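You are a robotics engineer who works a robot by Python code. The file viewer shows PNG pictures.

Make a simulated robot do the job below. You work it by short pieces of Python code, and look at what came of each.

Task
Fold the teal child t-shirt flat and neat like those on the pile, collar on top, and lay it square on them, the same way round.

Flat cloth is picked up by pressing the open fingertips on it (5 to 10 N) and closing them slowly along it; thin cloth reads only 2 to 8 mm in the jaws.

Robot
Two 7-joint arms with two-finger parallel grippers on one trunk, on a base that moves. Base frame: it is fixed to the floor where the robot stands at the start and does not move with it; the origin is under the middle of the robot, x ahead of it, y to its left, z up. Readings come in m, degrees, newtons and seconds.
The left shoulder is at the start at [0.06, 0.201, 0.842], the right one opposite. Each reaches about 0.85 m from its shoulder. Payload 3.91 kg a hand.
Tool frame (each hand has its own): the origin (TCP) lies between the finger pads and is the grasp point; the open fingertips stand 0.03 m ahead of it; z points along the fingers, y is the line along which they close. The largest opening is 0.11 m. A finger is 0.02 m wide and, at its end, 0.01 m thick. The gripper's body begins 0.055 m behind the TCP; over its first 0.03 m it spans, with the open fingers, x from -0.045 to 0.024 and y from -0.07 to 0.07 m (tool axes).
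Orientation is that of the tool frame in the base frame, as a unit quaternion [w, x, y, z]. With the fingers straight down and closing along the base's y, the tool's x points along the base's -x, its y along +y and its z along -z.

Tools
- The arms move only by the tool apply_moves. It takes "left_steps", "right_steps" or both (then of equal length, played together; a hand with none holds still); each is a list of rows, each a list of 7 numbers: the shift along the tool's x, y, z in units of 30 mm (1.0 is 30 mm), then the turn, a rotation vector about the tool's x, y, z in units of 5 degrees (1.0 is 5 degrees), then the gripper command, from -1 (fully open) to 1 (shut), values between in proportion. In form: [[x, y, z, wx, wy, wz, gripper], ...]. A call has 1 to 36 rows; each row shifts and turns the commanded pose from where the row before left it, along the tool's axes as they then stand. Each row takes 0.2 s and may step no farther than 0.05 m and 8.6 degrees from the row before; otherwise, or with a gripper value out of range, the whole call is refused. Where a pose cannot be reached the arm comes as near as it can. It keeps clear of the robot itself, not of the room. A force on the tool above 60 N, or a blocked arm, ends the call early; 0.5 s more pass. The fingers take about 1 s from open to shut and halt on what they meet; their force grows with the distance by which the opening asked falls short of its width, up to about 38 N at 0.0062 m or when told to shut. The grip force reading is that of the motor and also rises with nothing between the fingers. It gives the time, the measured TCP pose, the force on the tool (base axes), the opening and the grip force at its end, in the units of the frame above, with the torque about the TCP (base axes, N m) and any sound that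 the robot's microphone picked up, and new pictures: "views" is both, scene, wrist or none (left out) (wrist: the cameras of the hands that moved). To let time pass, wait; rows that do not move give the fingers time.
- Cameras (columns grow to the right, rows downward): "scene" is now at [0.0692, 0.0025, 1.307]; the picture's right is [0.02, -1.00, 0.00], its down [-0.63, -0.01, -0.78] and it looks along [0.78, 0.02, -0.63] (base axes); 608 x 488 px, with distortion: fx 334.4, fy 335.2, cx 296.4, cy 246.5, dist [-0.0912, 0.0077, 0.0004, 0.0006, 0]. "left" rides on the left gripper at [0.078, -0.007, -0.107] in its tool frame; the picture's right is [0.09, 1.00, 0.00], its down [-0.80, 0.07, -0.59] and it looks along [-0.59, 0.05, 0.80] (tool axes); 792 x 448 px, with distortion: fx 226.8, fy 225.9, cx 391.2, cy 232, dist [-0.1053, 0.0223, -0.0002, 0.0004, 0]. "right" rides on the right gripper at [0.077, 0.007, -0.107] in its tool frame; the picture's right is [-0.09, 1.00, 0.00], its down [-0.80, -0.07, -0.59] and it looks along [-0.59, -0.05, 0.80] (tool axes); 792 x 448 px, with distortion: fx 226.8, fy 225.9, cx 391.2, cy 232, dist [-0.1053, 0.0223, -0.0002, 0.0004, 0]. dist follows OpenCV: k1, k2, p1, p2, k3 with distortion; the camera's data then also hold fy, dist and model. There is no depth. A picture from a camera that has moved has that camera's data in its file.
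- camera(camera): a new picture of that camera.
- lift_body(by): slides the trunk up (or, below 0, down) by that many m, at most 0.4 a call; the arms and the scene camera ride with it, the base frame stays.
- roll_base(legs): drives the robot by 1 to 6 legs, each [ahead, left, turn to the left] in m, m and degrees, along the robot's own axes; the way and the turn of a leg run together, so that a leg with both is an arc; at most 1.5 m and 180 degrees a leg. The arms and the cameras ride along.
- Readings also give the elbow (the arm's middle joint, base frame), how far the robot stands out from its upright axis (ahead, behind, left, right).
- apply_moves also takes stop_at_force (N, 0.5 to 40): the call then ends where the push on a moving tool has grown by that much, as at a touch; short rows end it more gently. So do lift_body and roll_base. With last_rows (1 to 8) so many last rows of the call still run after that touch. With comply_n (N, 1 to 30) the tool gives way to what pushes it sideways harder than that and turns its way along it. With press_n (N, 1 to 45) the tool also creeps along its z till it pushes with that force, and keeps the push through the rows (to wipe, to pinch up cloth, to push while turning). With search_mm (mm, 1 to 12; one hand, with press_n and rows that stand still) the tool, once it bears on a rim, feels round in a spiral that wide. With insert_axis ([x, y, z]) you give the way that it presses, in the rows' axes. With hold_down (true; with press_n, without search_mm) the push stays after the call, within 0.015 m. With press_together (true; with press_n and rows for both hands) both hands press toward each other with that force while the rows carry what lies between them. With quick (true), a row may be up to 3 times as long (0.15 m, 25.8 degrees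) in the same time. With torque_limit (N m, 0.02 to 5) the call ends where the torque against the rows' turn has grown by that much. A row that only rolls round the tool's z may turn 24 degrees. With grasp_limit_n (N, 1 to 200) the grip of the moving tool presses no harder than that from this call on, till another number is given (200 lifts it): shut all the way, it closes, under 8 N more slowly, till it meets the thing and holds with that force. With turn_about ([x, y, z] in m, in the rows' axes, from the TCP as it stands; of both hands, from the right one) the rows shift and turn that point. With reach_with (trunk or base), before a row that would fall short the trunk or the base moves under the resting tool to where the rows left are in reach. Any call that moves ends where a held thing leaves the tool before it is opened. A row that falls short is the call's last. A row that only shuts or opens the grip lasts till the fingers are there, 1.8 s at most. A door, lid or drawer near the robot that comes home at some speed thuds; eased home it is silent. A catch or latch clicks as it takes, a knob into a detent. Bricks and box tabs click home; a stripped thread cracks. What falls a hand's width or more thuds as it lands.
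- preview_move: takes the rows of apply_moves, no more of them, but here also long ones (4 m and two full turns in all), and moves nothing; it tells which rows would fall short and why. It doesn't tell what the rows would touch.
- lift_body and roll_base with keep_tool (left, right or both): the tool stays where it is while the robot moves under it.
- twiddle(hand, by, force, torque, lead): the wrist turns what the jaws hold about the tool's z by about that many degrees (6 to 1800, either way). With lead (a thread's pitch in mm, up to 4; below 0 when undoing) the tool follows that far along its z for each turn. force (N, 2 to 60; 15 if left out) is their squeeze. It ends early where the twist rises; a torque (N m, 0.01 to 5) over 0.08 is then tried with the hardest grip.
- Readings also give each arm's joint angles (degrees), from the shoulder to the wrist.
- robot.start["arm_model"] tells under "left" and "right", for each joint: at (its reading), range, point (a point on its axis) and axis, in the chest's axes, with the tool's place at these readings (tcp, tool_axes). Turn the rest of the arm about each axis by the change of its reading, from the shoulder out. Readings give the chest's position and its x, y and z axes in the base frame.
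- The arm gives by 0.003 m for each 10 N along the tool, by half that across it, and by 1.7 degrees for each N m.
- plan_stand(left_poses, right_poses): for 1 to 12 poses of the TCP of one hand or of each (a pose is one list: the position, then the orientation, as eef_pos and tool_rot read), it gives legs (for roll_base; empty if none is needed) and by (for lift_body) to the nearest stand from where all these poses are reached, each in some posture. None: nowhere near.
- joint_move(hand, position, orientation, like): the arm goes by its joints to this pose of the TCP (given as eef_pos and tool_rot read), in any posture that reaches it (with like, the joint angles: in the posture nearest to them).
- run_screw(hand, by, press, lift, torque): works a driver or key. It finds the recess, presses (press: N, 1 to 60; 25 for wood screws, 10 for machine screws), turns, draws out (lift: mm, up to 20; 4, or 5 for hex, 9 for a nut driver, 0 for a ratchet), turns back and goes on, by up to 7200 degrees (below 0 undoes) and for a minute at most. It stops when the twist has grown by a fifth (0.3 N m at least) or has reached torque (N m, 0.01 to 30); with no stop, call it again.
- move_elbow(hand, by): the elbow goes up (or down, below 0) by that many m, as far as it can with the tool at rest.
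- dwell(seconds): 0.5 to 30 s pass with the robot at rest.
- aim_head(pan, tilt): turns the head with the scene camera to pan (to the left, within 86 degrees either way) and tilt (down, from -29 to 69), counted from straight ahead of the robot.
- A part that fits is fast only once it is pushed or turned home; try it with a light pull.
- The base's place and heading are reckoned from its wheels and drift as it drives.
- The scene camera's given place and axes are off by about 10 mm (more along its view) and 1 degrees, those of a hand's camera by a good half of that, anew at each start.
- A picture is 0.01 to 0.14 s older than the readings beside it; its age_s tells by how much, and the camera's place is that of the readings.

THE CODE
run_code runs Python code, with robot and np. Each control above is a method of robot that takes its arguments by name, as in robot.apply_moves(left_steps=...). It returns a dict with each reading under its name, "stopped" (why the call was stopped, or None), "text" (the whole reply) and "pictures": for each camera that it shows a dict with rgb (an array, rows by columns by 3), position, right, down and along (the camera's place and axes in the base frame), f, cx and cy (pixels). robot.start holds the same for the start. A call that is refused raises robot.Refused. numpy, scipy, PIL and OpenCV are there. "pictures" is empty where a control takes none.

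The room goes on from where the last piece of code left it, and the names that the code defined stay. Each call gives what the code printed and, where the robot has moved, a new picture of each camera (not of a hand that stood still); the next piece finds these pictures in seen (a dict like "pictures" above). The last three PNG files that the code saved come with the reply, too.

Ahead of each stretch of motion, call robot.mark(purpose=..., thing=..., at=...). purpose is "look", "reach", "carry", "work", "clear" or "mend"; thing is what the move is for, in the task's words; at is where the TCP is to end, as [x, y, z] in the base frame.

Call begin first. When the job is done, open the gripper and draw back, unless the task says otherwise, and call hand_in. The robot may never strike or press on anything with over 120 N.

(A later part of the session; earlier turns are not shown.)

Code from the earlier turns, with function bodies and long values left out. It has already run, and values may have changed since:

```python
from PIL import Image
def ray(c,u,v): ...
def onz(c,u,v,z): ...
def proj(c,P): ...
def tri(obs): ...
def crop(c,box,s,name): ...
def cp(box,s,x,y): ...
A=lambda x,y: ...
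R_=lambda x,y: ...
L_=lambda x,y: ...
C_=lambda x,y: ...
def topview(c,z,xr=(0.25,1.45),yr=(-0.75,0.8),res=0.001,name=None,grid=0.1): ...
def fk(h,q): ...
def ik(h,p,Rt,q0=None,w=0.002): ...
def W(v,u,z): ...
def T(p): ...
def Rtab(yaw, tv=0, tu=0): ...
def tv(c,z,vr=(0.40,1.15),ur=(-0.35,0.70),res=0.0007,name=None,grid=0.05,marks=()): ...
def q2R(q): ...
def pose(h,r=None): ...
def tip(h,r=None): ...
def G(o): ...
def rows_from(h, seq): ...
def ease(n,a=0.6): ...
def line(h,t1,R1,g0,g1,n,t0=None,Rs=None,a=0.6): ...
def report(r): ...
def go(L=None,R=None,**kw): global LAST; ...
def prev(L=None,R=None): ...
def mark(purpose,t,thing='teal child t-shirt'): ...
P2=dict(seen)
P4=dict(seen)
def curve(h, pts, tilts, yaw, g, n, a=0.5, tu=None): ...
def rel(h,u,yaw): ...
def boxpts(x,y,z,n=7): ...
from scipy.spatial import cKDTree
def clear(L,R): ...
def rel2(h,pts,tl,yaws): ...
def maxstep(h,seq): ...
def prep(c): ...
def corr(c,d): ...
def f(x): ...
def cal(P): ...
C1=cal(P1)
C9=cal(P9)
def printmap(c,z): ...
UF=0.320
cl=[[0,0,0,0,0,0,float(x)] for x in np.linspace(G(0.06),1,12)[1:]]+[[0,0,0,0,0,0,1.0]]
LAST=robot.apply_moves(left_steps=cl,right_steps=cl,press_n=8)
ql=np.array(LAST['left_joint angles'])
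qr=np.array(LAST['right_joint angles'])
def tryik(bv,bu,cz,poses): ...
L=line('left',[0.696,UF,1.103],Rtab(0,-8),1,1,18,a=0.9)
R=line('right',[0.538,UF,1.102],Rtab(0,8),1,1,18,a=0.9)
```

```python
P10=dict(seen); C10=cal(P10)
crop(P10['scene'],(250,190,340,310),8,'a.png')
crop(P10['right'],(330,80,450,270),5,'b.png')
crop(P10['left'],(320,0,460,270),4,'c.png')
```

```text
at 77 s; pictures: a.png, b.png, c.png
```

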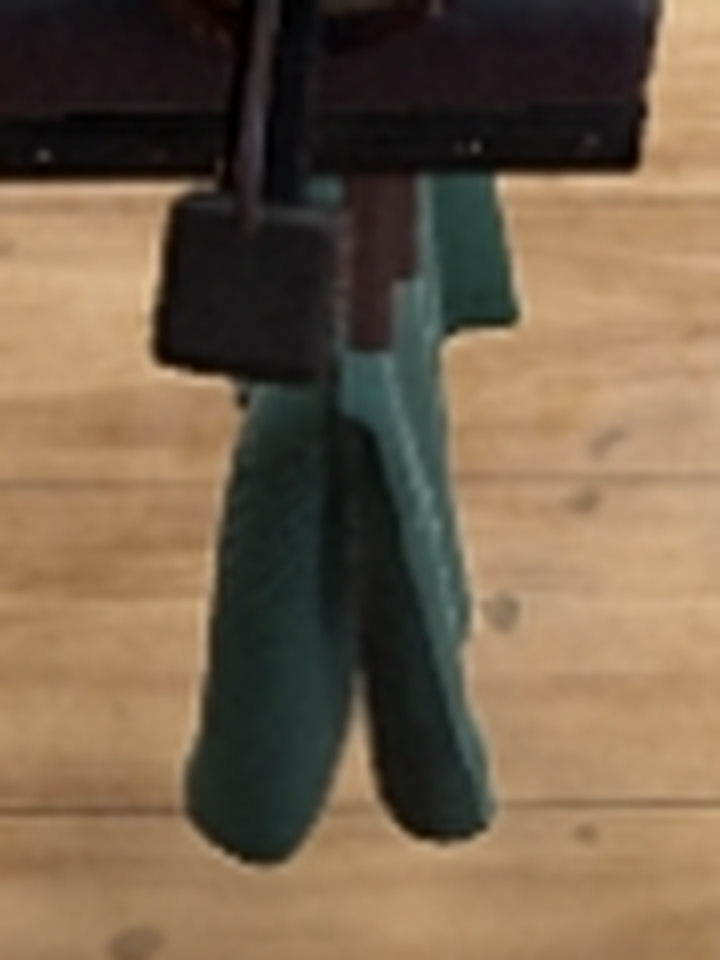

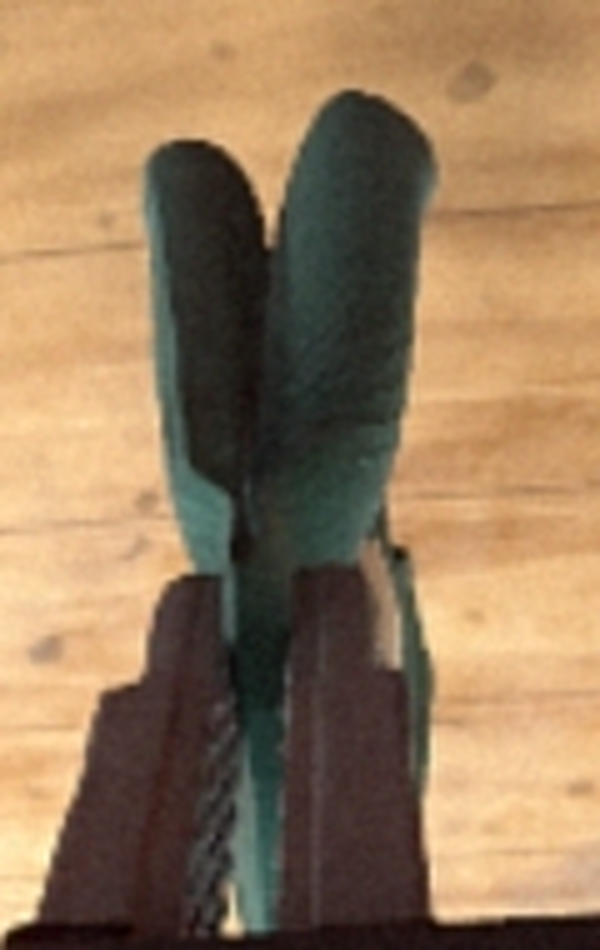

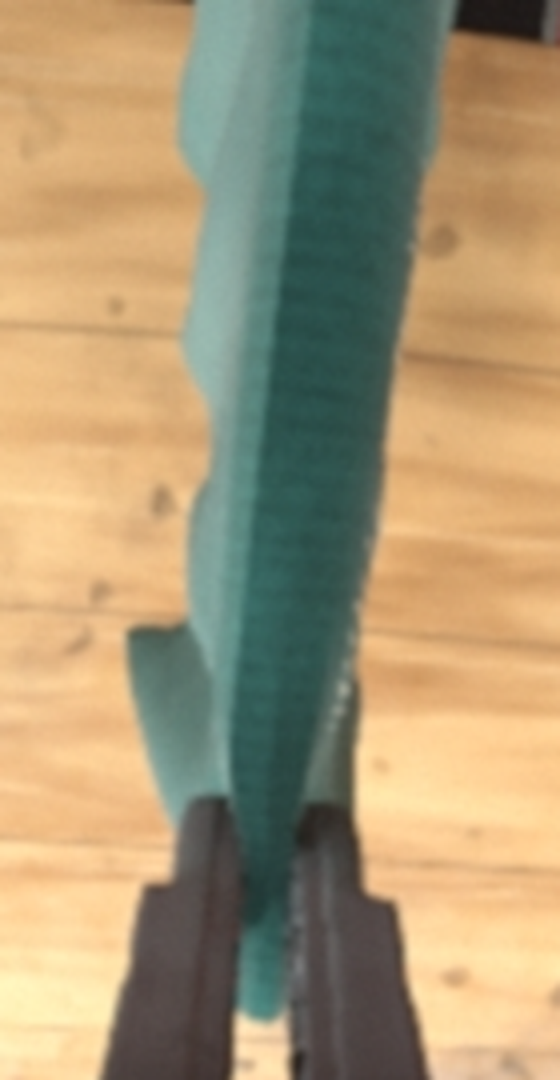

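```python
a=lambda x,y:cp((250,190),8,x,y); b=lambda x,y:cp((330,80),5,x,y); c_=lambda x,y:cp((320,0),4,x,y)
for n,o in (('near hem',[(C10['scene'],*a(440,840)),(C10['right'],*b(190,140))]),('near shoulder',[(C10['scene'],*a(265,862)),(C10['right'],*b(350,90))]),('far hem',[(C10['scene'],*a(515,322)),(C10['left'],*c_(130,630))])):
    X,e=tri(o); print(n,T(X).round(3),e)
print(T(onz(C10['scene'],*a(440,840),0.89)),T(onz(C10['scene'],*a(265,862),0.895)),T(onz(C10['left'],*c_(130,630),0.89)))
kw=dict(vr=(0.47,0.77),ur=(-0.29,0.06),res=0.0005,grid=0.025)
Image.fromarray(np.vstack([np.hstack([tv(C10['scene'],0.859,**kw),tv(C10['right'],0.859,**kw)]),np.hstack([tv(C10['left'],0.859,**kw),tv(C1['right'],0.859,**kw)])])).save('a.png')
print(LAST['robot x, y, heading'], T([*LAST['robot x, y, heading'][:2],0]))
```

```text
near hem [0.522 0.294 0.896] [0.0002, 0.0002]
near shoulder [0.51  0.339 0.907] [0.0006, 0.0006]
far hem [0.692 0.267 0.896] [0.0005, 0.0005]
[0.52435651 0.29388158 0.89      ] [0.51617109 0.33987327 0.895     ] [0.69258419 0.2669837  0.89      ]
[0.2418, 0.2505, -17.7] [0.15255671 0.31295997 0.        ]
at 77 s; pictures: a.png
```

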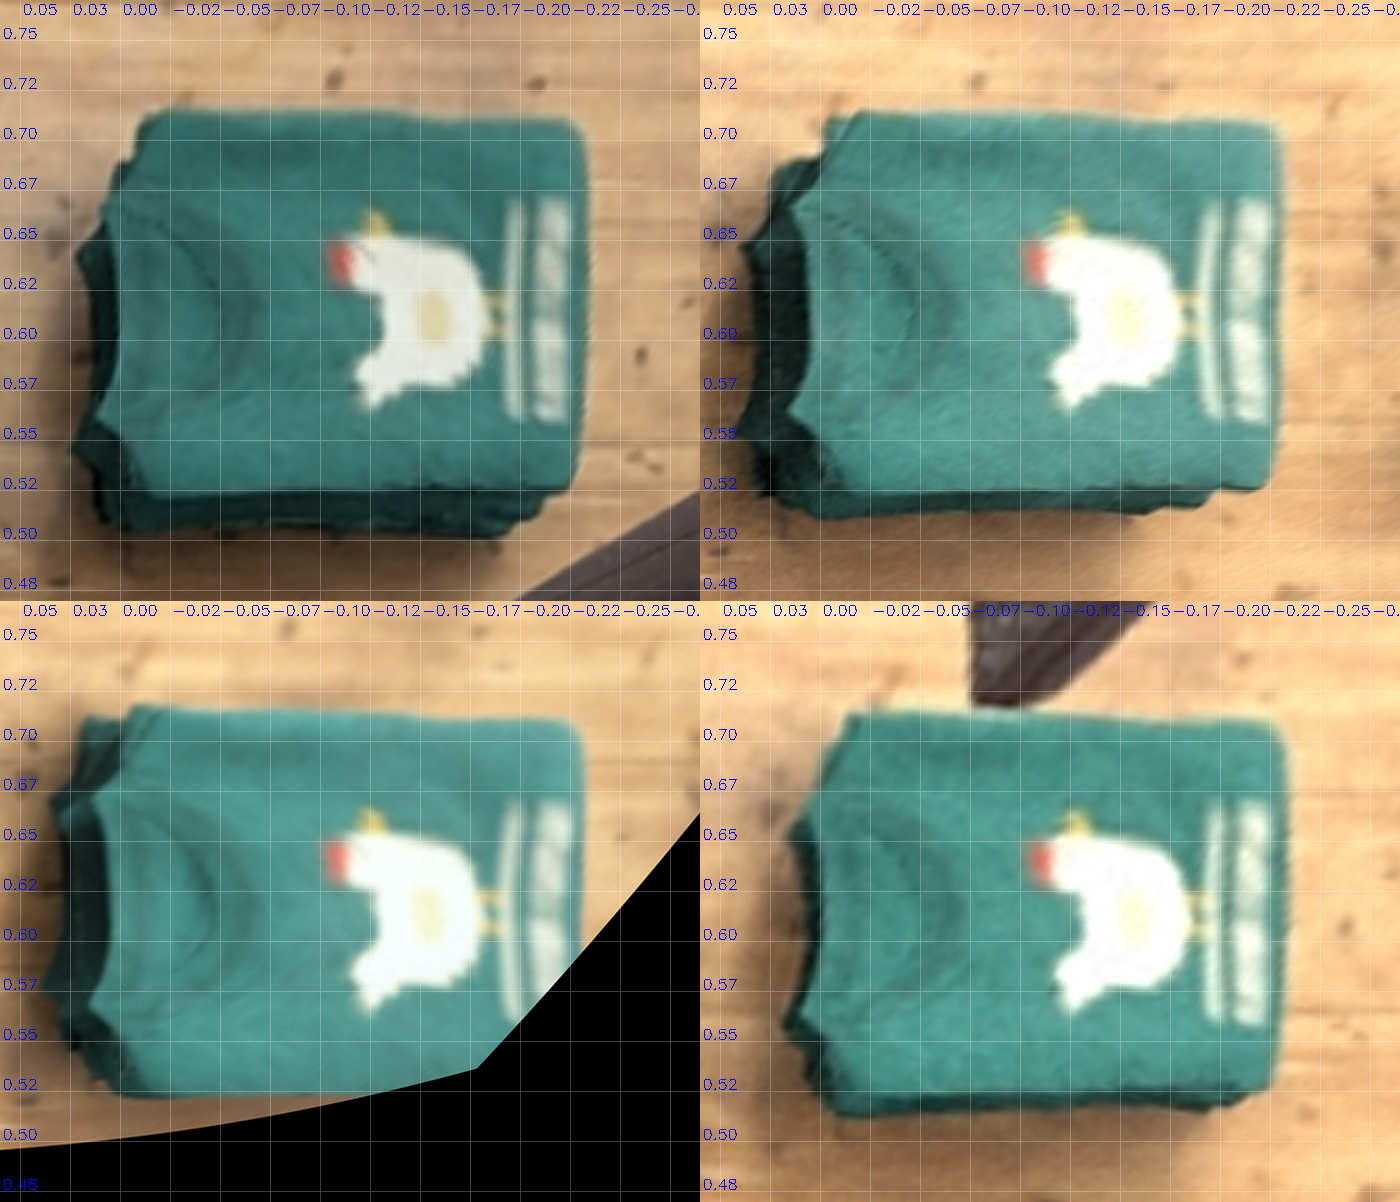

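```python
c=cal(P2)['right']
for p in ((165,262),(148,260),(5,125),(5,370),(80,200)): print(p,T(onz(c,*p,0)).round(2))
c=cal(P4)['right']
for p in ((205,248),(185,245),(130,200),(60,320)): print(p,T(onz(c,*p,0)).round(2))
print('leg',T(onz(C9['right'],180,95,0)).round(2))
```

```text
(165, 262) [-0.95 -0.66  0.  ]
(148, 260) [-1.08 -0.64  0.  ]
(5, 125) [-1.01  0.19  0.  ]
(5, 370) [-4.26 -2.23  0.  ]
(80, 200) [-1.11 -0.16  0.  ]
(205, 248) [-0.71 -0.68  0.  ]
(185, 245) [-0.87 -0.64  0.  ]
(130, 200) [-1.02 -0.26  0.  ]
(60, 320) [-3.14 -1.57  0.  ]
leg [ 0.53 -0.55  0.  ]
at 77 s; pictures: none, as the robot has not moved
```

```python
mark('carry',[0.696,0.05,1.10])
LAST=robot.roll_base(legs=[[-0.001,-0.265,0]]); report(LAST)
if LAST['stopped'] is None:
    LAST=robot.roll_base(legs=[[0.0,-0.27,0]],keep_tool='both'); report(LAST)
print(LAST['robot x, y, heading'])
```

```text
t 79.3 stopped None
left tip [0.696  0.0547 1.0992] z [-0.14  0.   -0.99] x [-0.99  0.01  0.14] F [-0.5  0.2  0. ] open 0.0076 gf 15.9 q [-25.4, 54.2, 6.0, 43.2, -18.4, 99.9, 30.2]
right tip [0.539  0.0565 1.0985] z [ 0.14  0.   -0.99] x [-0.99  0.   -0.14] F [ 0.2  0.1 -0.4] open 0.0076 gf 16.2 q [-39.7, 23.1, 4.4, 96.8, -23.1, 69.9, 52.4]
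chest [0.152 0.053 1.092]
t 81.2 stopped None
left tip [0.6955 0.0536 1.0996] z [-0.14  0.   -0.99] x [-0.99  0.01  0.14] F [-0.3 -0.1 -0.5] open 0.0076 gf 16.2 q [-20.1, 47.8, 5.2, 51.1, -18.9, 97.1, 25.4]
right tip [0.5392 0.0544 1.0988] z [ 0.14  0.   -0.99] x [-0.99  0.   -0.14] F [ 0.4 -0.3 -0.1] open 0.0076 gf 15.8 q [-44.6, 31.0, 5.5, 89.0, -23.0, 71.9, 57.7]
chest [ 0.152 -0.01   1.092]
['cut short: leg 1']
[0.1394, -0.0553, -17.7]
at 81 s; pictures: scene, right, left
```

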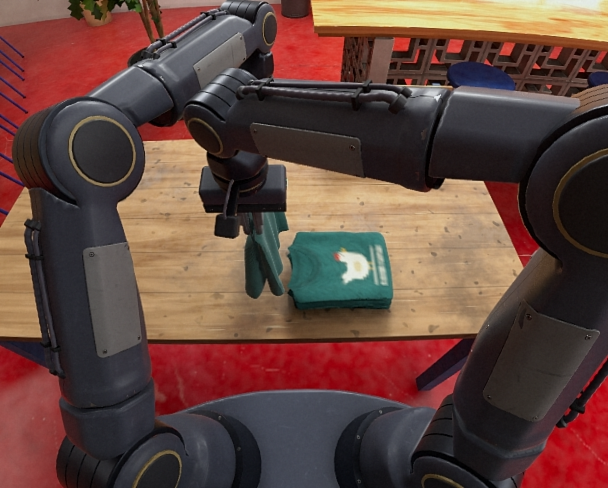

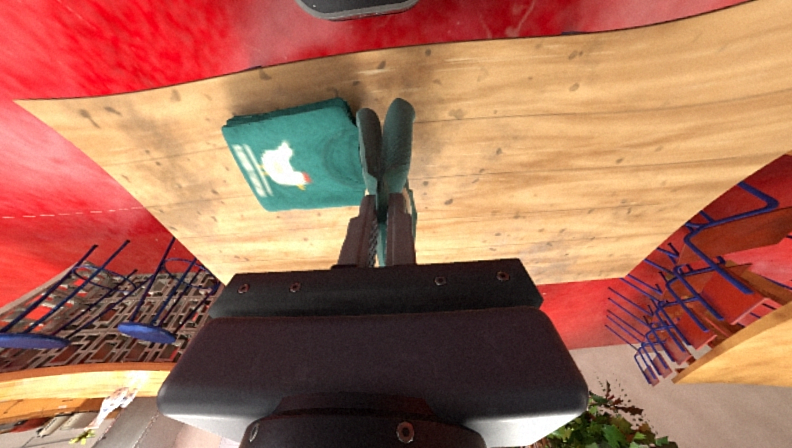

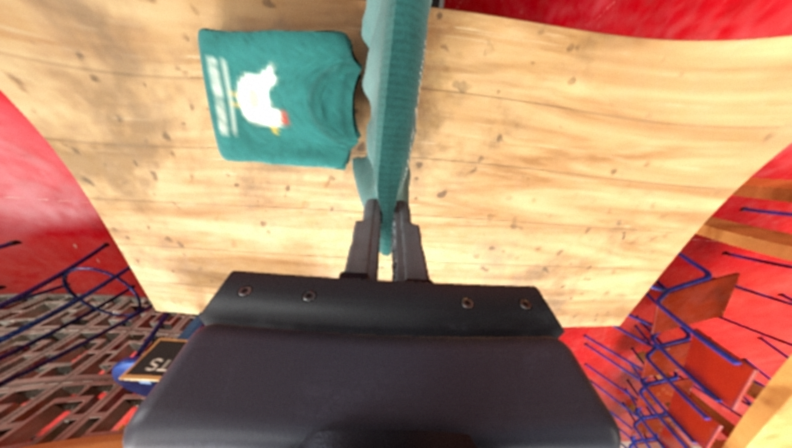

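```python
P11=dict(seen); C11=cal(P11)
print(LAST['text'])
def laypath(prof,tus,n,dv=0.0,a=0.5):
    L=curve('left',[(0.696+dv,u,z+0.001) for u,z in prof],[-8]*(len(prof)+1),0,1,n,a=a,tu=tus)
    R=curve('right',[(0.539+dv,u,z) for u,z in prof],[8]*(len(prof)+1),0,1,n,a=a,tu=tus)
    return L,R
prof=[(0.035,1.06),(-0.01,1.04),(-0.075,1.015),(-0.125,0.975),(-0.17,0.91),(-0.19,0.884),(-0.212,0.875)]
L,R=laypath(prof,[0,2,8,18,28,40,44,45],24)
prev(L,R)
# what if the hands go left relative to the base (same as the base going right)
L=line('left',tip('left')+[0,0.2,0],pose('left')[1],1,1,10,a=0); R=line('right',tip('right')+[0,0.2,0],pose('right')[1],1,1,10,a=0)
prev(L,R)
```

```text
t: 81.2
left_eef_pos: [0.682, -0.1654, 1.1293]
left_tool_rot: [-0.069, 0.16, 0.985, 0.013]
left_wrist_force: [-0.3, 0.0, -0.5]
left_moment: [0.01, -0.02, 0.0]
left_opening: 0.0076
left_gripper_force: 16.2
left_joint angles: [-20.1, 47.8, 5.2, 51.1, -18.9, 97.1, 25.4]
left_elbow: [0.481, 0.042, 1.335]
right_eef_pos: [0.5257, -0.1136, 1.1285]
right_tool_rot: [0.068, 0.158, 0.985, -0.01]
right_wrist_force: [0.3, -0.4, -0.1]
right_moment: [0.03, 0.04, 0.0]
right_opening: 0.0076
right_gripper_force: 15.8
right_joint angles: [-44.6, 31.0, 5.5, 89.0, -23.0, 71.9, 57.7]
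right_elbow: [0.256, -0.289, 1.406]
trunk travel left (down, up): [-0.536, 0.054]
robot x, y, heading: [0.1394, -0.0553, -17.7]
stands out: [0.63, 0.29, 0.29, 0.3]
chest position: [0.1413, -0.0563, 1.0916]
chest axes: [[0.9506, -0.3104, -0.0021], [0.3104, 0.9506, 0.0004], [0.0018, -0.0011, 1.0]]
head pan, tilt: [-0.1, 55.0]
cut short: leg 1
left hand would fall short: row 13, 14, 15, 16, 17, 18, 19, 20, 21, 22, 23, 24 (row 13: joint 6 at its end (1 is at the shoulder); short by 0.019 m and 3.0 degrees; no clear posture reaches the last pose from here; it does with the base 0.141 m ahead and -0.141 to the left; with reach_with the robot looks for a place from which the rows are in reach)
every row is in reach
at 82 s; pictures: scene
```

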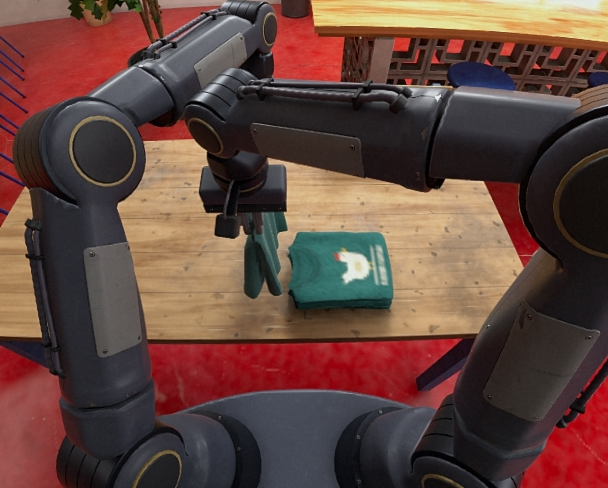

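```python
mark('carry',[0.696,0.054,1.10])
LAST=robot.roll_base(legs=[[0.0,-0.21,0]],keep_tool='both'); report(LAST)
print(LAST['robot x, y, heading'])
```

```text
t 83.7 stopped None
left tip [0.6959 0.0548 1.0995] z [-0.14  0.   -0.99] x [-0.99  0.01  0.14] F [-0.4  0.3  0. ] open 0.0076 gf 16.2 q [-18.0, 45.8, 4.8, 53.1, -19.1, 96.5, 23.2]
right tip [0.5396 0.056  1.0985] z [ 0.14 -0.   -0.99] x [-0.99  0.   -0.14] F [ 0.3 -0.1 -0.4] open 0.0076 gf 16.4 q [-46.5, 34.3, 5.8, 85.2, -23.0, 72.9, 59.3]
chest [ 0.152 -0.033  1.092]
['cut short: leg 1']
[0.1332, -0.0806, -18.1]
at 84 s; pictures: scene
```

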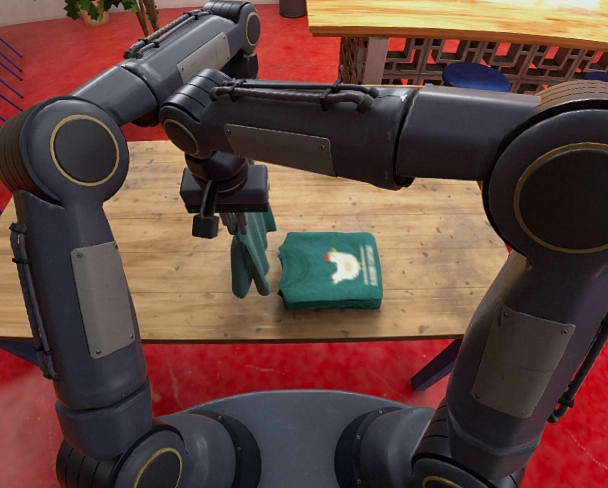

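```python
def armdist(qL,qR):
    pl,Rl,a=fk('left',qL); pr,Rr_,b=fk('right',qR)
    s=np.linspace(0,1,25)[:,None]
    fl=a[3]+(a[5]-a[3])*s; ul=a[1]+(a[3]-a[1])*s
    fr=b[3]+(b[5]-b[3])*s; hr=b[5]+(pr-b[5])*s*0.7
    return round(float(cKDTree(np.vstack([fr,hr])).query(np.vstack([fl,ul]))[0].min()),3)
for a,b in (([-15.9,70.6,4.2,66.4,-23.4,59.4,34.1],[-40.9,57.3,-10.7,113.9,-41.7,18.4,74.1]),([-25.4,54.2,6.0,43.2,-18.4,99.9,30.2],[-40.0,23.3,4.4,96.7,-23.3,70.1,52.7]),([-20.1,47.8,5.2,51.1,-18.9,97.1,25.4],[-44.6,31.0,5.5,89.0,-23.0,71.9,57.7]),(LAST['left_joint angles'],LAST['right_joint angles'])):
    print(armdist(a,b))
ql=np.array(LAST['left_joint angles']); qr=np.array(LAST['right_joint angles'])
for bu,poses in ((-0.033,[(0.055,1.1,0),(-0.01,1.04,8),(-0.075,1.015,18),(-0.095,1.0,21)]),(-0.12,[(0.055,1.1,0),(-0.09,1.0,20)]),(-0.23,[(0.055,1.1,0),(-0.09,1.0,20),(-0.17,0.91,38),(-0.212,0.875,45)])):
    a,b=ql,qr
    for u,z,tu in poses:
        Rt=Rtab(0,-8,tu); a,e1,_,_=ik('left',np.array([0.696-0.152,u-bu,z-1.092])-0.03*Rt[:,2],Rt,a)
        Rt=Rtab(0,8,tu); b,e2,_,_=ik('right',np.array([0.539-0.152,u-bu,z-1.092])-0.03*Rt[:,2],Rt,b)
        print(bu,u,z,tu,a.round(0),b.round(0),round(e1,3),round(e2,3),armdist(a,b))
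C12=cal(seen)
kw=dict(vr=(0.47,0.77),ur=(-0.29,0.06),res=0.0005,grid=0.025)
Image.fromarray(np.vstack([np.hstack([tv(C11['scene'],0.859,**kw),tv(C11['right'],0.859,**kw)]),np.hstack([tv(C11['left'],0.859,**kw),tv(C12['scene'],0.859,**kw)])])).save('a.png')
crop(seen['scene'],(210,190,400,325),7,'b.png')
```

```text
0.169
0.108
0.095
0.087
-0.033 0.055 1.1 0 [-18.  46.   5.  53. -19.  96.  23.] [-46.  34.   6.  85. -23.  73.  59.] 0.0 0.0 0.088
-0.033 -0.01 1.04 8 [-25.  56.   3.  51. -23.  94.  32.] [-36.  26.   5. 105. -21.  53.  52.] 0.0 0.0 0.119
-0.033 -0.075 1.015 18 [-34.  72.  -0.  33. -26. 104.  37.] [-20.  17.   5. 117. -10.  40.  32.] 0.0 0.0 0.127
-0.033 -0.095 1.0 21 [-36.  79.  -1.  24. -27. 108.  37.] [-13.  17.   6. 120.  -6.  36.  23.] 0.0 0.0 0.126
-0.12 0.055 1.1 0 [-10.  41.   3.  57. -20.  95.  15.] [-52.  47.   6.  69. -23.  78.  63.] 0.0 0.0 0.057
-0.12 -0.09 1.0 20 [-29.  63.  -2.  50. -28.  95.  35.] [-25.  26.   9. 114. -14.  35.  44.] 0.0 0.0 0.128
-0.23 0.055 1.1 0 [  0.  38.   2.  55. -21.  96.   2.] [-59.  67.   6.  36. -22.  91.  64.] 0.0 0.0 0.01
-0.23 -0.09 1.0 20 [-20.  52.  -3.  64. -32.  87.  29.] [-38.  39.   8. 101. -19.  37.  59.] 0.0 0.0 0.114
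-0.23 -0.17 0.91 38 [-31.  76.  -8.  49. -37.  94.  41.] [  0.  44.  25. 122. -27.   5.  44.] 0.0 0.0 0.146
-0.23 -0.212 0.875 45 [-33.  91.  -9.  31. -38. 104.  41.] [ 22.  52.  33. 124. -35.   1.  35.] 0.0 0.0 0.142
at 84 s; pictures: a.png, b.png
```

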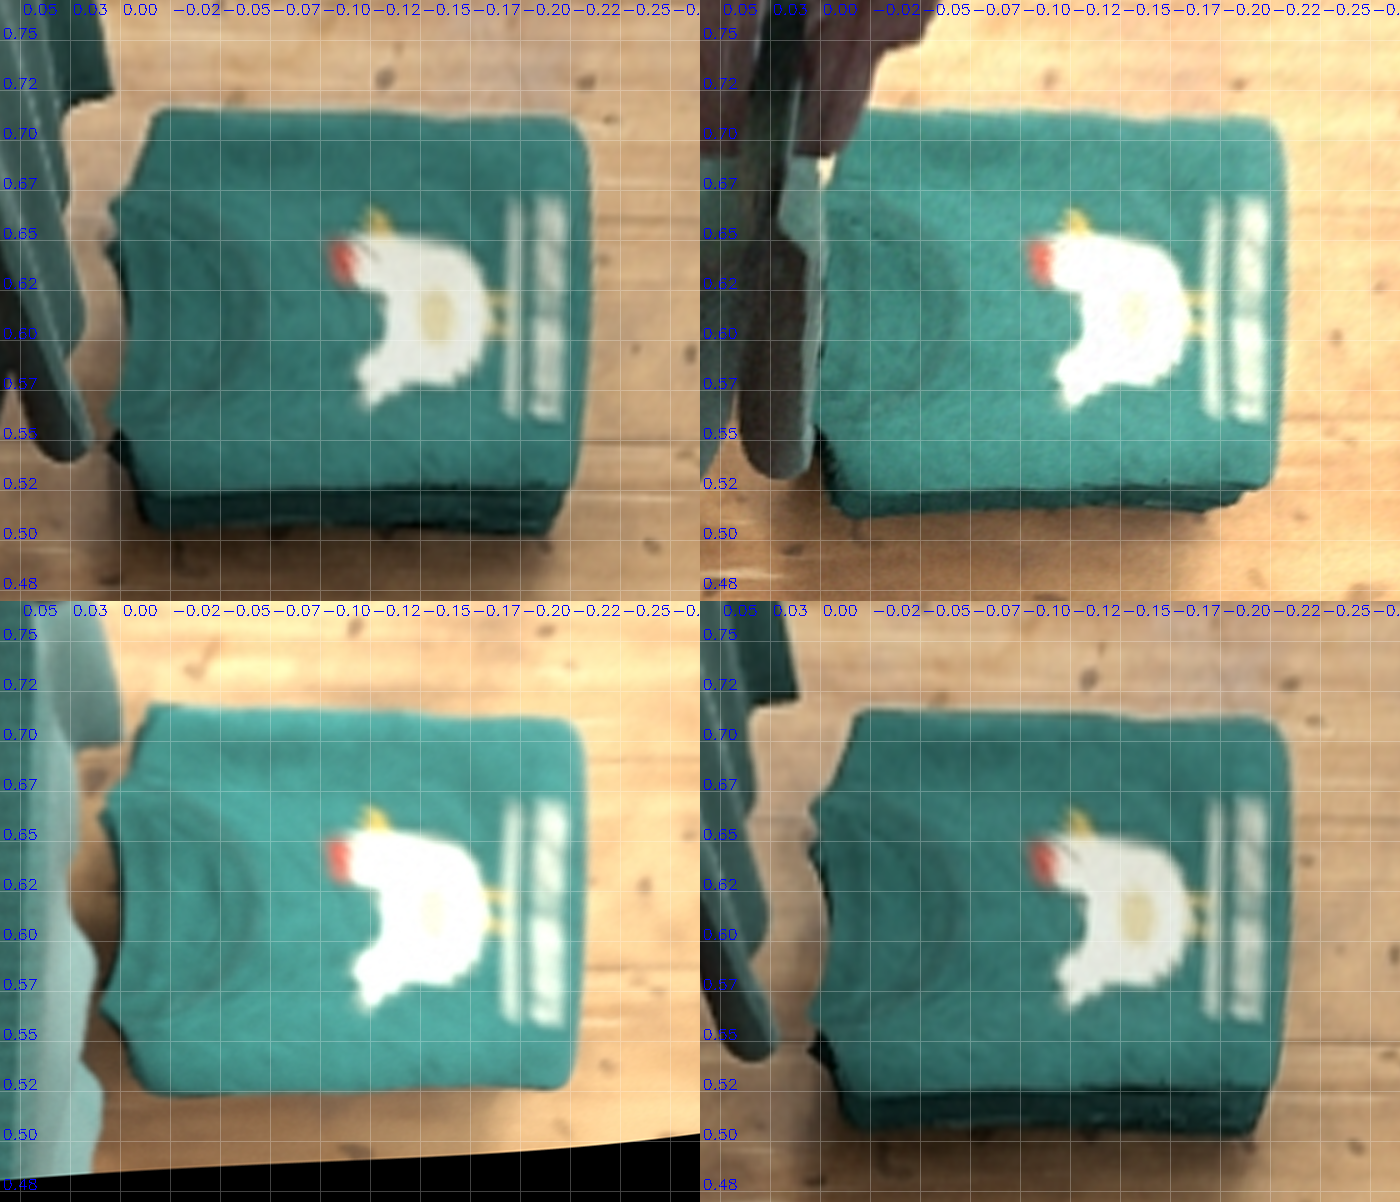

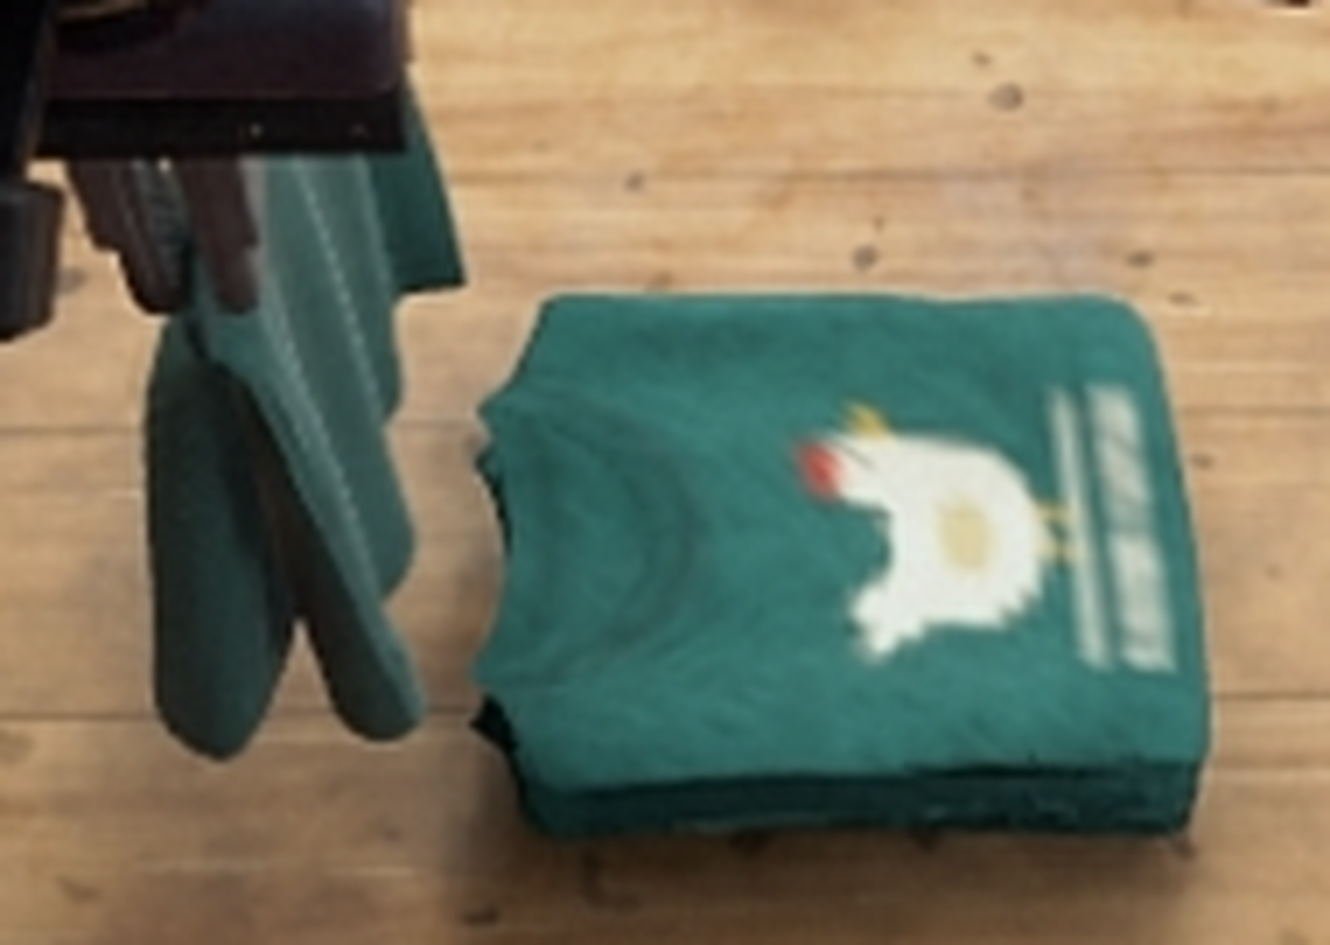

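```python
def laypath(prof,tus,n,a=0.5):
    L=curve('left',[(0.696+dv,u,z+0.001) for u,z,dv in prof],[-8]*(len(prof)+1),0,1,n,a=a,tu=tus)
    R=curve('right',[(0.539+dv,u,z) for u,z,dv in prof],[8]*(len(prof)+1),0,1,n,a=a,tu=tus)
    return L,R
prof=[(0.054,1.065,0.006),(0.040,1.044,0.010),(0.0,1.034,0.011),(-0.045,1.021,0.009),(-0.083,1.002,0.007)]
L,R=laypath(prof,[0,2,4,9,14,18],15)
pv=robot.preview_move(left_steps=rows_from('left',L),right_steps=rows_from('right',R))['text']; print(pv,maxstep('left',L))
if pv.startswith('every'):
    mark('carry',L[-1][0]); go(L,R)
```

```text
every row is in reach (np.float64(0.0181), np.float64(2.06))
t 88.8 stopped None
left tip [ 0.703  -0.0842  1.003 ] z [-0.14  0.3  -0.94] x [-0.99 -0.04  0.13] F [ 0.2  0.8 -0.1] open 0.0076 gf 16.1 q [-33.8, 74.5, -0.9, 29.2, -25.5, 104.5, 35.9]
right tip [ 0.5464 -0.0847  1.0018] z [ 0.14  0.31 -0.94] x [-0.99  0.04 -0.13] F [ 0.5 -0.2 -0.4] open 0.0073 gf 15.9 q [-16.0, 18.4, 6.6, 117.5, -11.2, 37.6, 30.1]
chest [ 0.152 -0.035  1.092]
["left joints allow a turn about the tool's z of: [210.0, -140.0]", "right joints allow a turn about the tool's z of: [210.0, -250.0]"]
at 89 s; pictures: scene, right, left
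```

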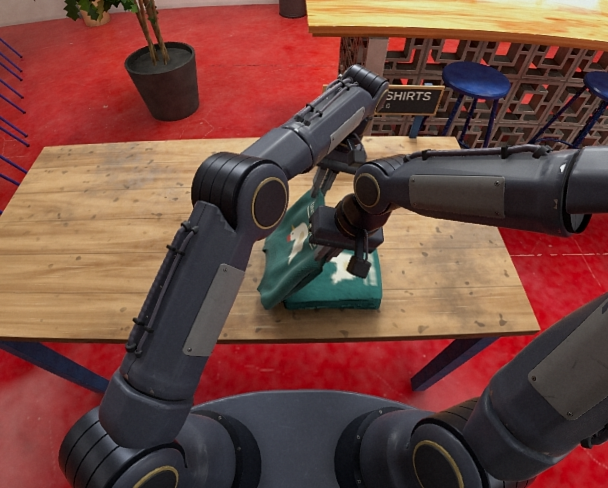

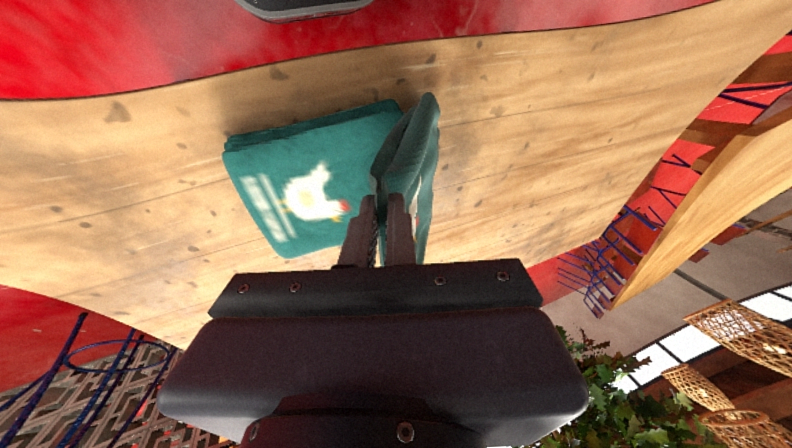

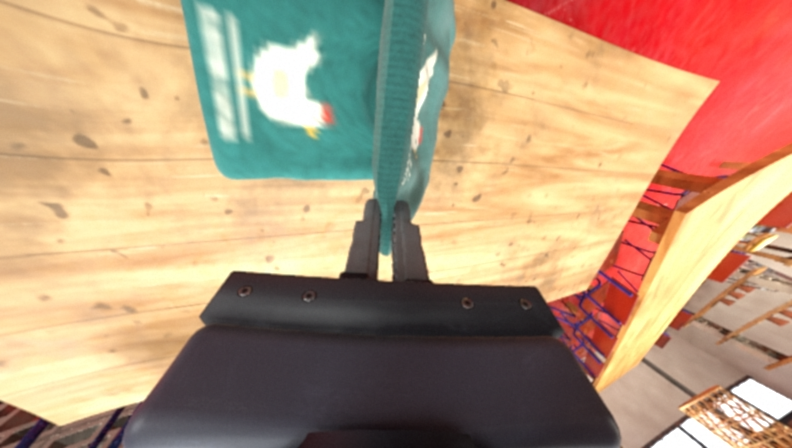

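```python
P13=dict(seen)
mark('carry',tip('left'))
LAST=robot.roll_base(legs=[[0.0,-0.195,0]],keep_tool='both'); report(LAST)
print(LAST['robot x, y, heading'],armdist(LAST['left_joint angles'],LAST['right_joint angles']))
crop(P13['scene'],(240,170,400,325),7,'a.png')
crop(P13['right'],(300,70,470,270),5,'b.png')
```

```text
t 93.3 stopped None
left tip [ 0.7022 -0.0833  1.0025] z [-0.14  0.31 -0.94] x [-0.99 -0.05  0.14] F [ 0.2  0.5 -0.4] open 0.0074 gf 15.8 q [-19.3, 51.6, -3.5, 62.8, -30.5, 87.4, 26.9]
right tip [ 0.5463 -0.0849  1.0016] z [ 0.14  0.31 -0.94] x [-0.99  0.04 -0.13] F [ 0.6 -0.2 -0.7] open 0.0073 gf 15.9 q [-41.9, 39.8, 4.6, 97.7, -16.0, 39.1, 57.1]
chest [ 0.152 -0.231  1.092]
[0.0698, -0.2681, -17.7] 0.108
at 93 s; pictures: scene, a.png, b.png
```

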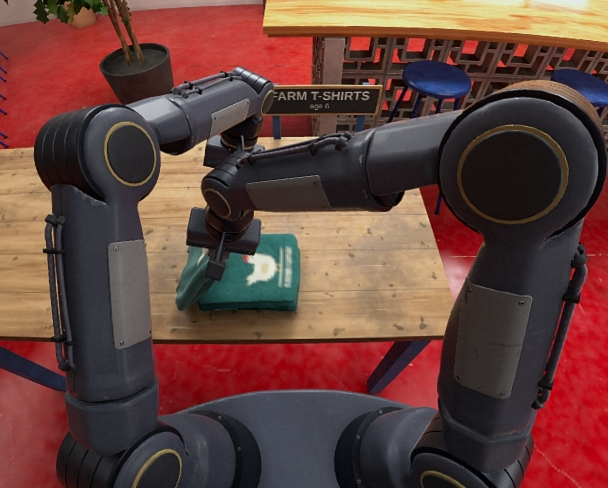

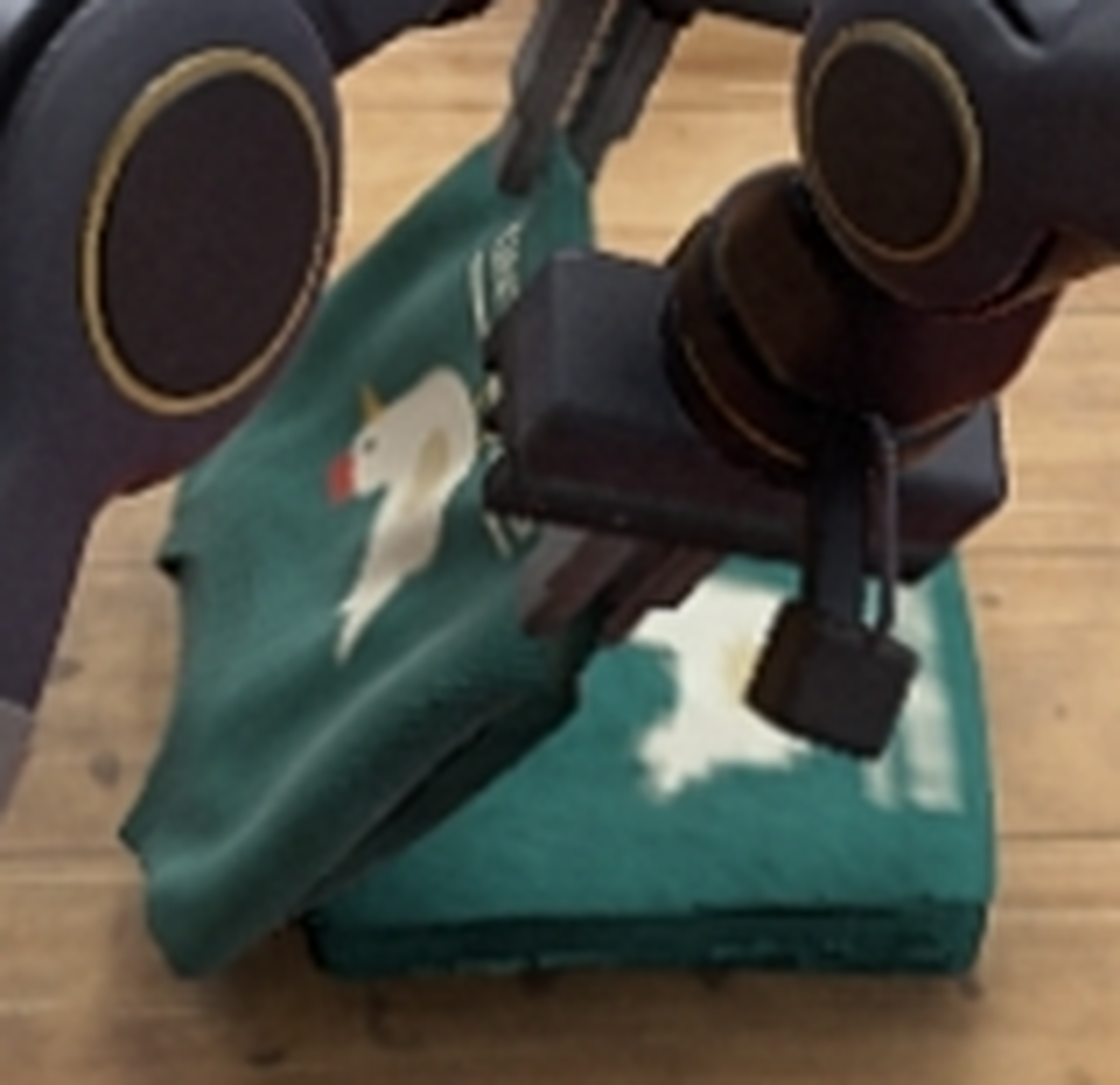

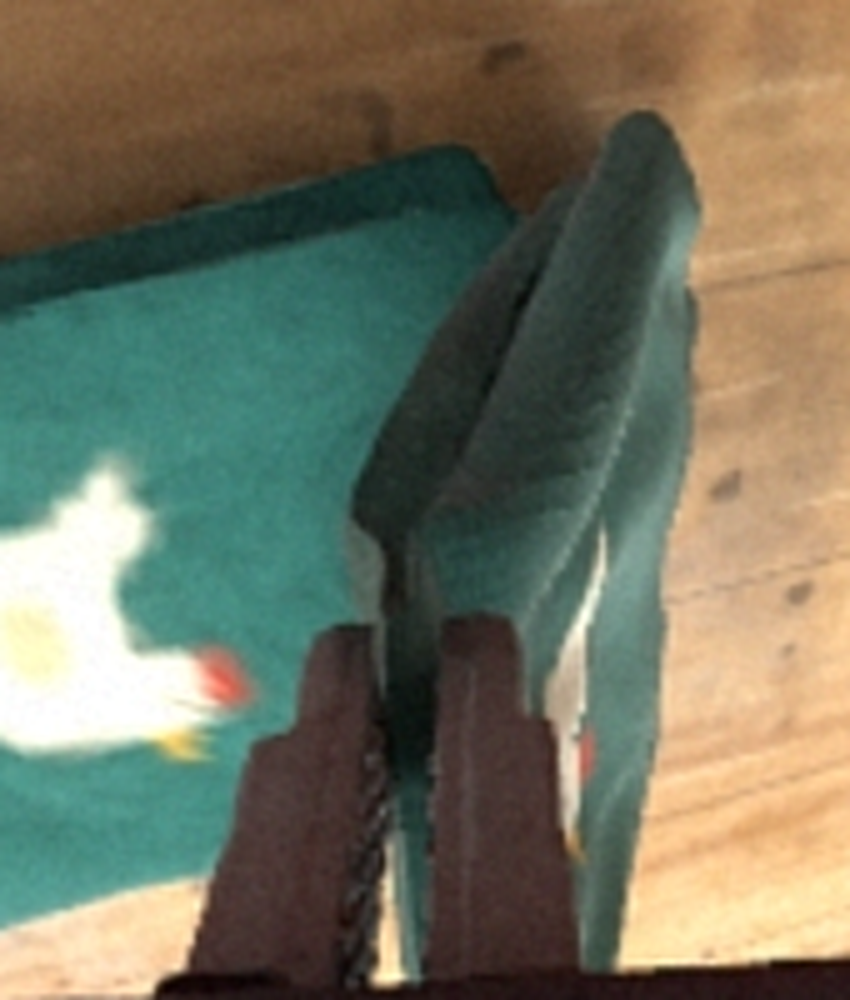

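```python
P14={k:robot.camera(camera=k)['pictures'][k] for k in ('scene','right','left')}; C14=cal(P14)
kw=dict(vr=(0.47,0.77),ur=(-0.29,0.09),res=0.0005,grid=0.025)
Image.fromarray(np.vstack([np.hstack([tv(C14['scene'],0.859,**kw),tv(C14['right'],0.859,**kw)]),np.hstack([tv(C14['left'],0.859,**kw),tv(cal(P13)['scene'],0.859,**kw)])])).save('a.png')
a=lambda x,y:cp((240,170),7,x,y); b=lambda x,y:cp((300,70),5,x,y); C13=cal(P13)
X,e=tri([(C13['scene'],*a(185,975)),(C13['right'],*b(640,112))]); print('near shoulder',T(X).round(3),e)
X,e=tri([(C13['scene'],*a(120,832)),(C13['right'],*b(692,285))]); print('near neck',T(X).round(3),e)
prof=[(-0.125,0.965,0.005),(-0.165,0.916,0.004),(-0.190,0.886,0.003),(-0.211,0.876,0.003)]
L,R=laypath(prof,[18,28,38,43,45],15)
prev(L,R)
```

```text
near shoulder [0.517 0.029 0.836] [0.0014, 0.0014]
near neck [0.572 0.054 0.823] [0.0037, 0.0037]
every row is in reach
at 94 s; pictures: scene, a.png
```

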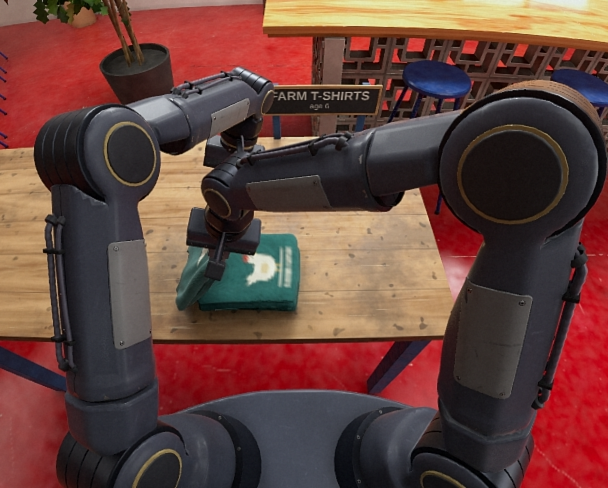

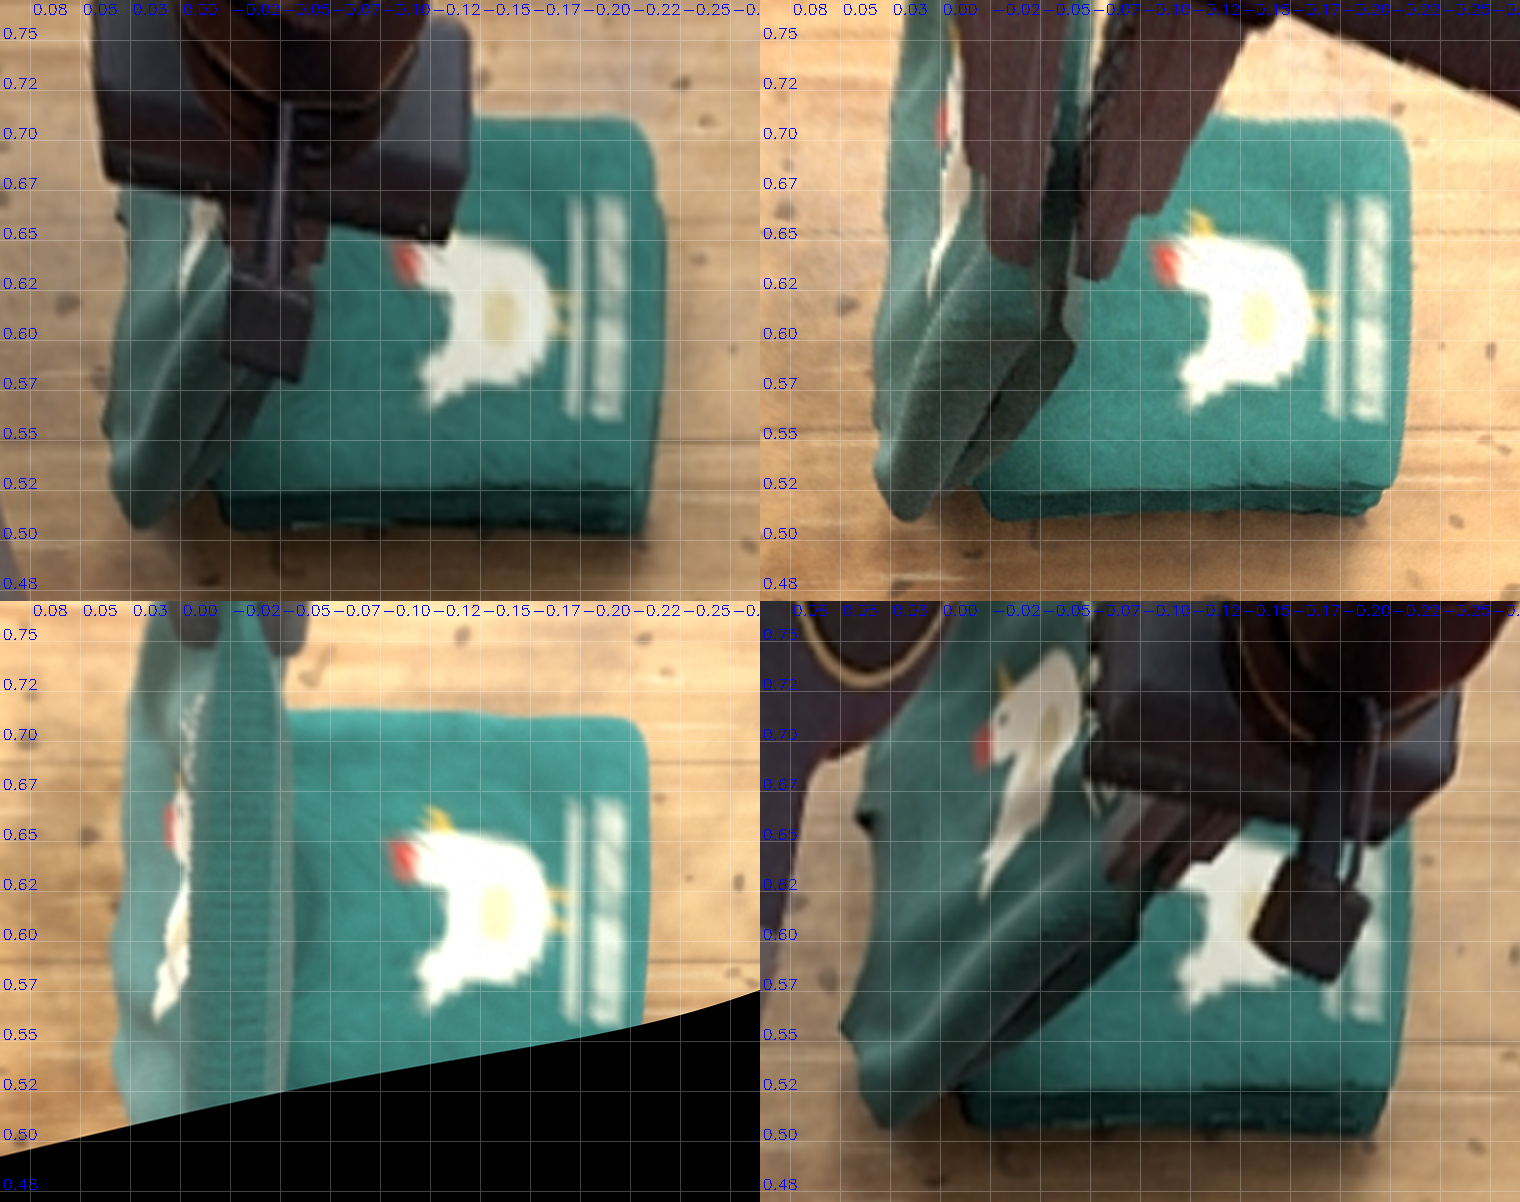

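```python
prof=[(-0.125,0.966,0.005),(-0.165,0.918,0.004),(-0.190,0.888,0.003),(-0.212,0.877,0.003)]
L,R=laypath(prof,[18,28,38,43,45],16)
mark('carry',L[-1][0]); go(L,R);
```

```text
t 97.7 stopped None
left tip [ 0.6993 -0.2137  0.8779] z [-0.14  0.7  -0.7 ] x [-0.99 -0.1   0.1 ] F [0.2 0.8 0.1] open 0.0073 gf 15.4 q [-33.6, 90.9, -10.5, 30.2, -36.9, 104.4, 40.5]
right tip [ 0.5422 -0.2129  0.8766] z [ 0.14  0.7  -0.7 ] x [-0.99  0.1  -0.1 ] F [ 0.6 -0.2  0.1] open 0.0071 gf 15.7 q [21.7, 51.2, 33.4, 124.0, -20.4, 1.6, 21.2]
chest [ 0.152 -0.233  1.092]
["left joints allow a turn about the tool's z of: [210.0, -140.0]", "right joints allow a turn about the tool's z of: [250.0, -250.0]"]
at 98 s; pictures: scene, right, left
```

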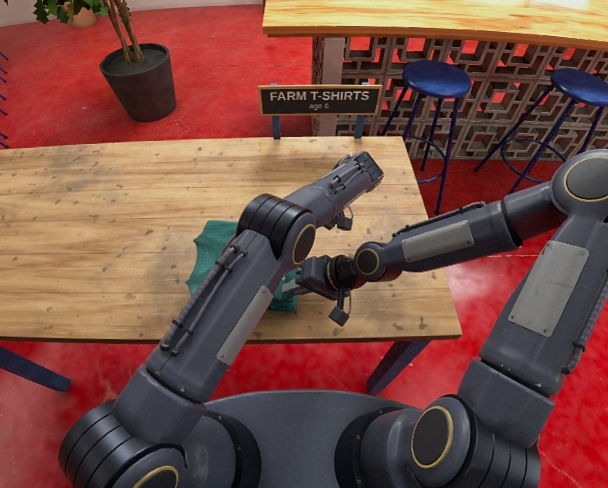

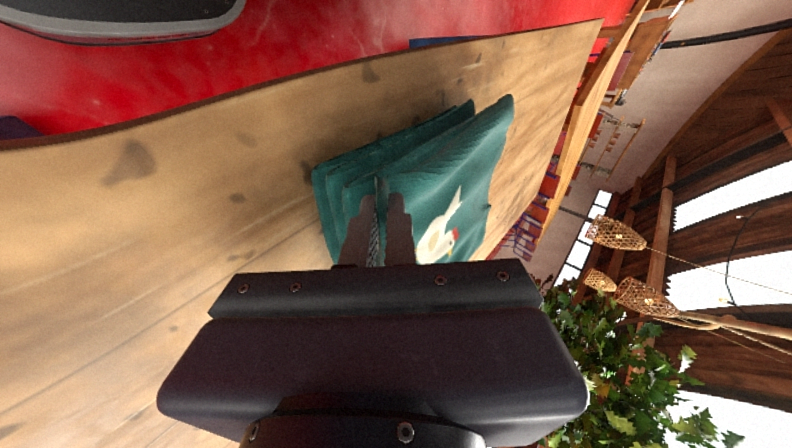

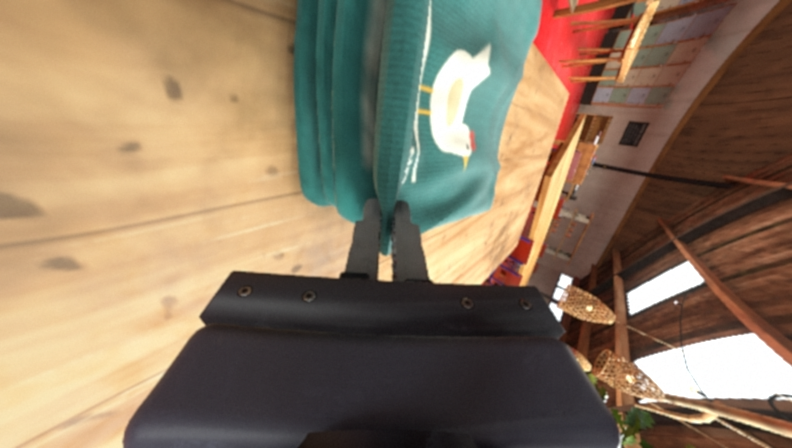

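```python
P15=dict(seen); C15=cal(P15)
crop(P15['scene'],(170,200,330,330),7,'a.png')
crop(P15['right'],(295,80,535,280),5,'b.png')
crop(P15['left'],(280,0,560,260),4,'c.png')
```

```text
at 98 s; pictures: a.png, b.png, c.png
```

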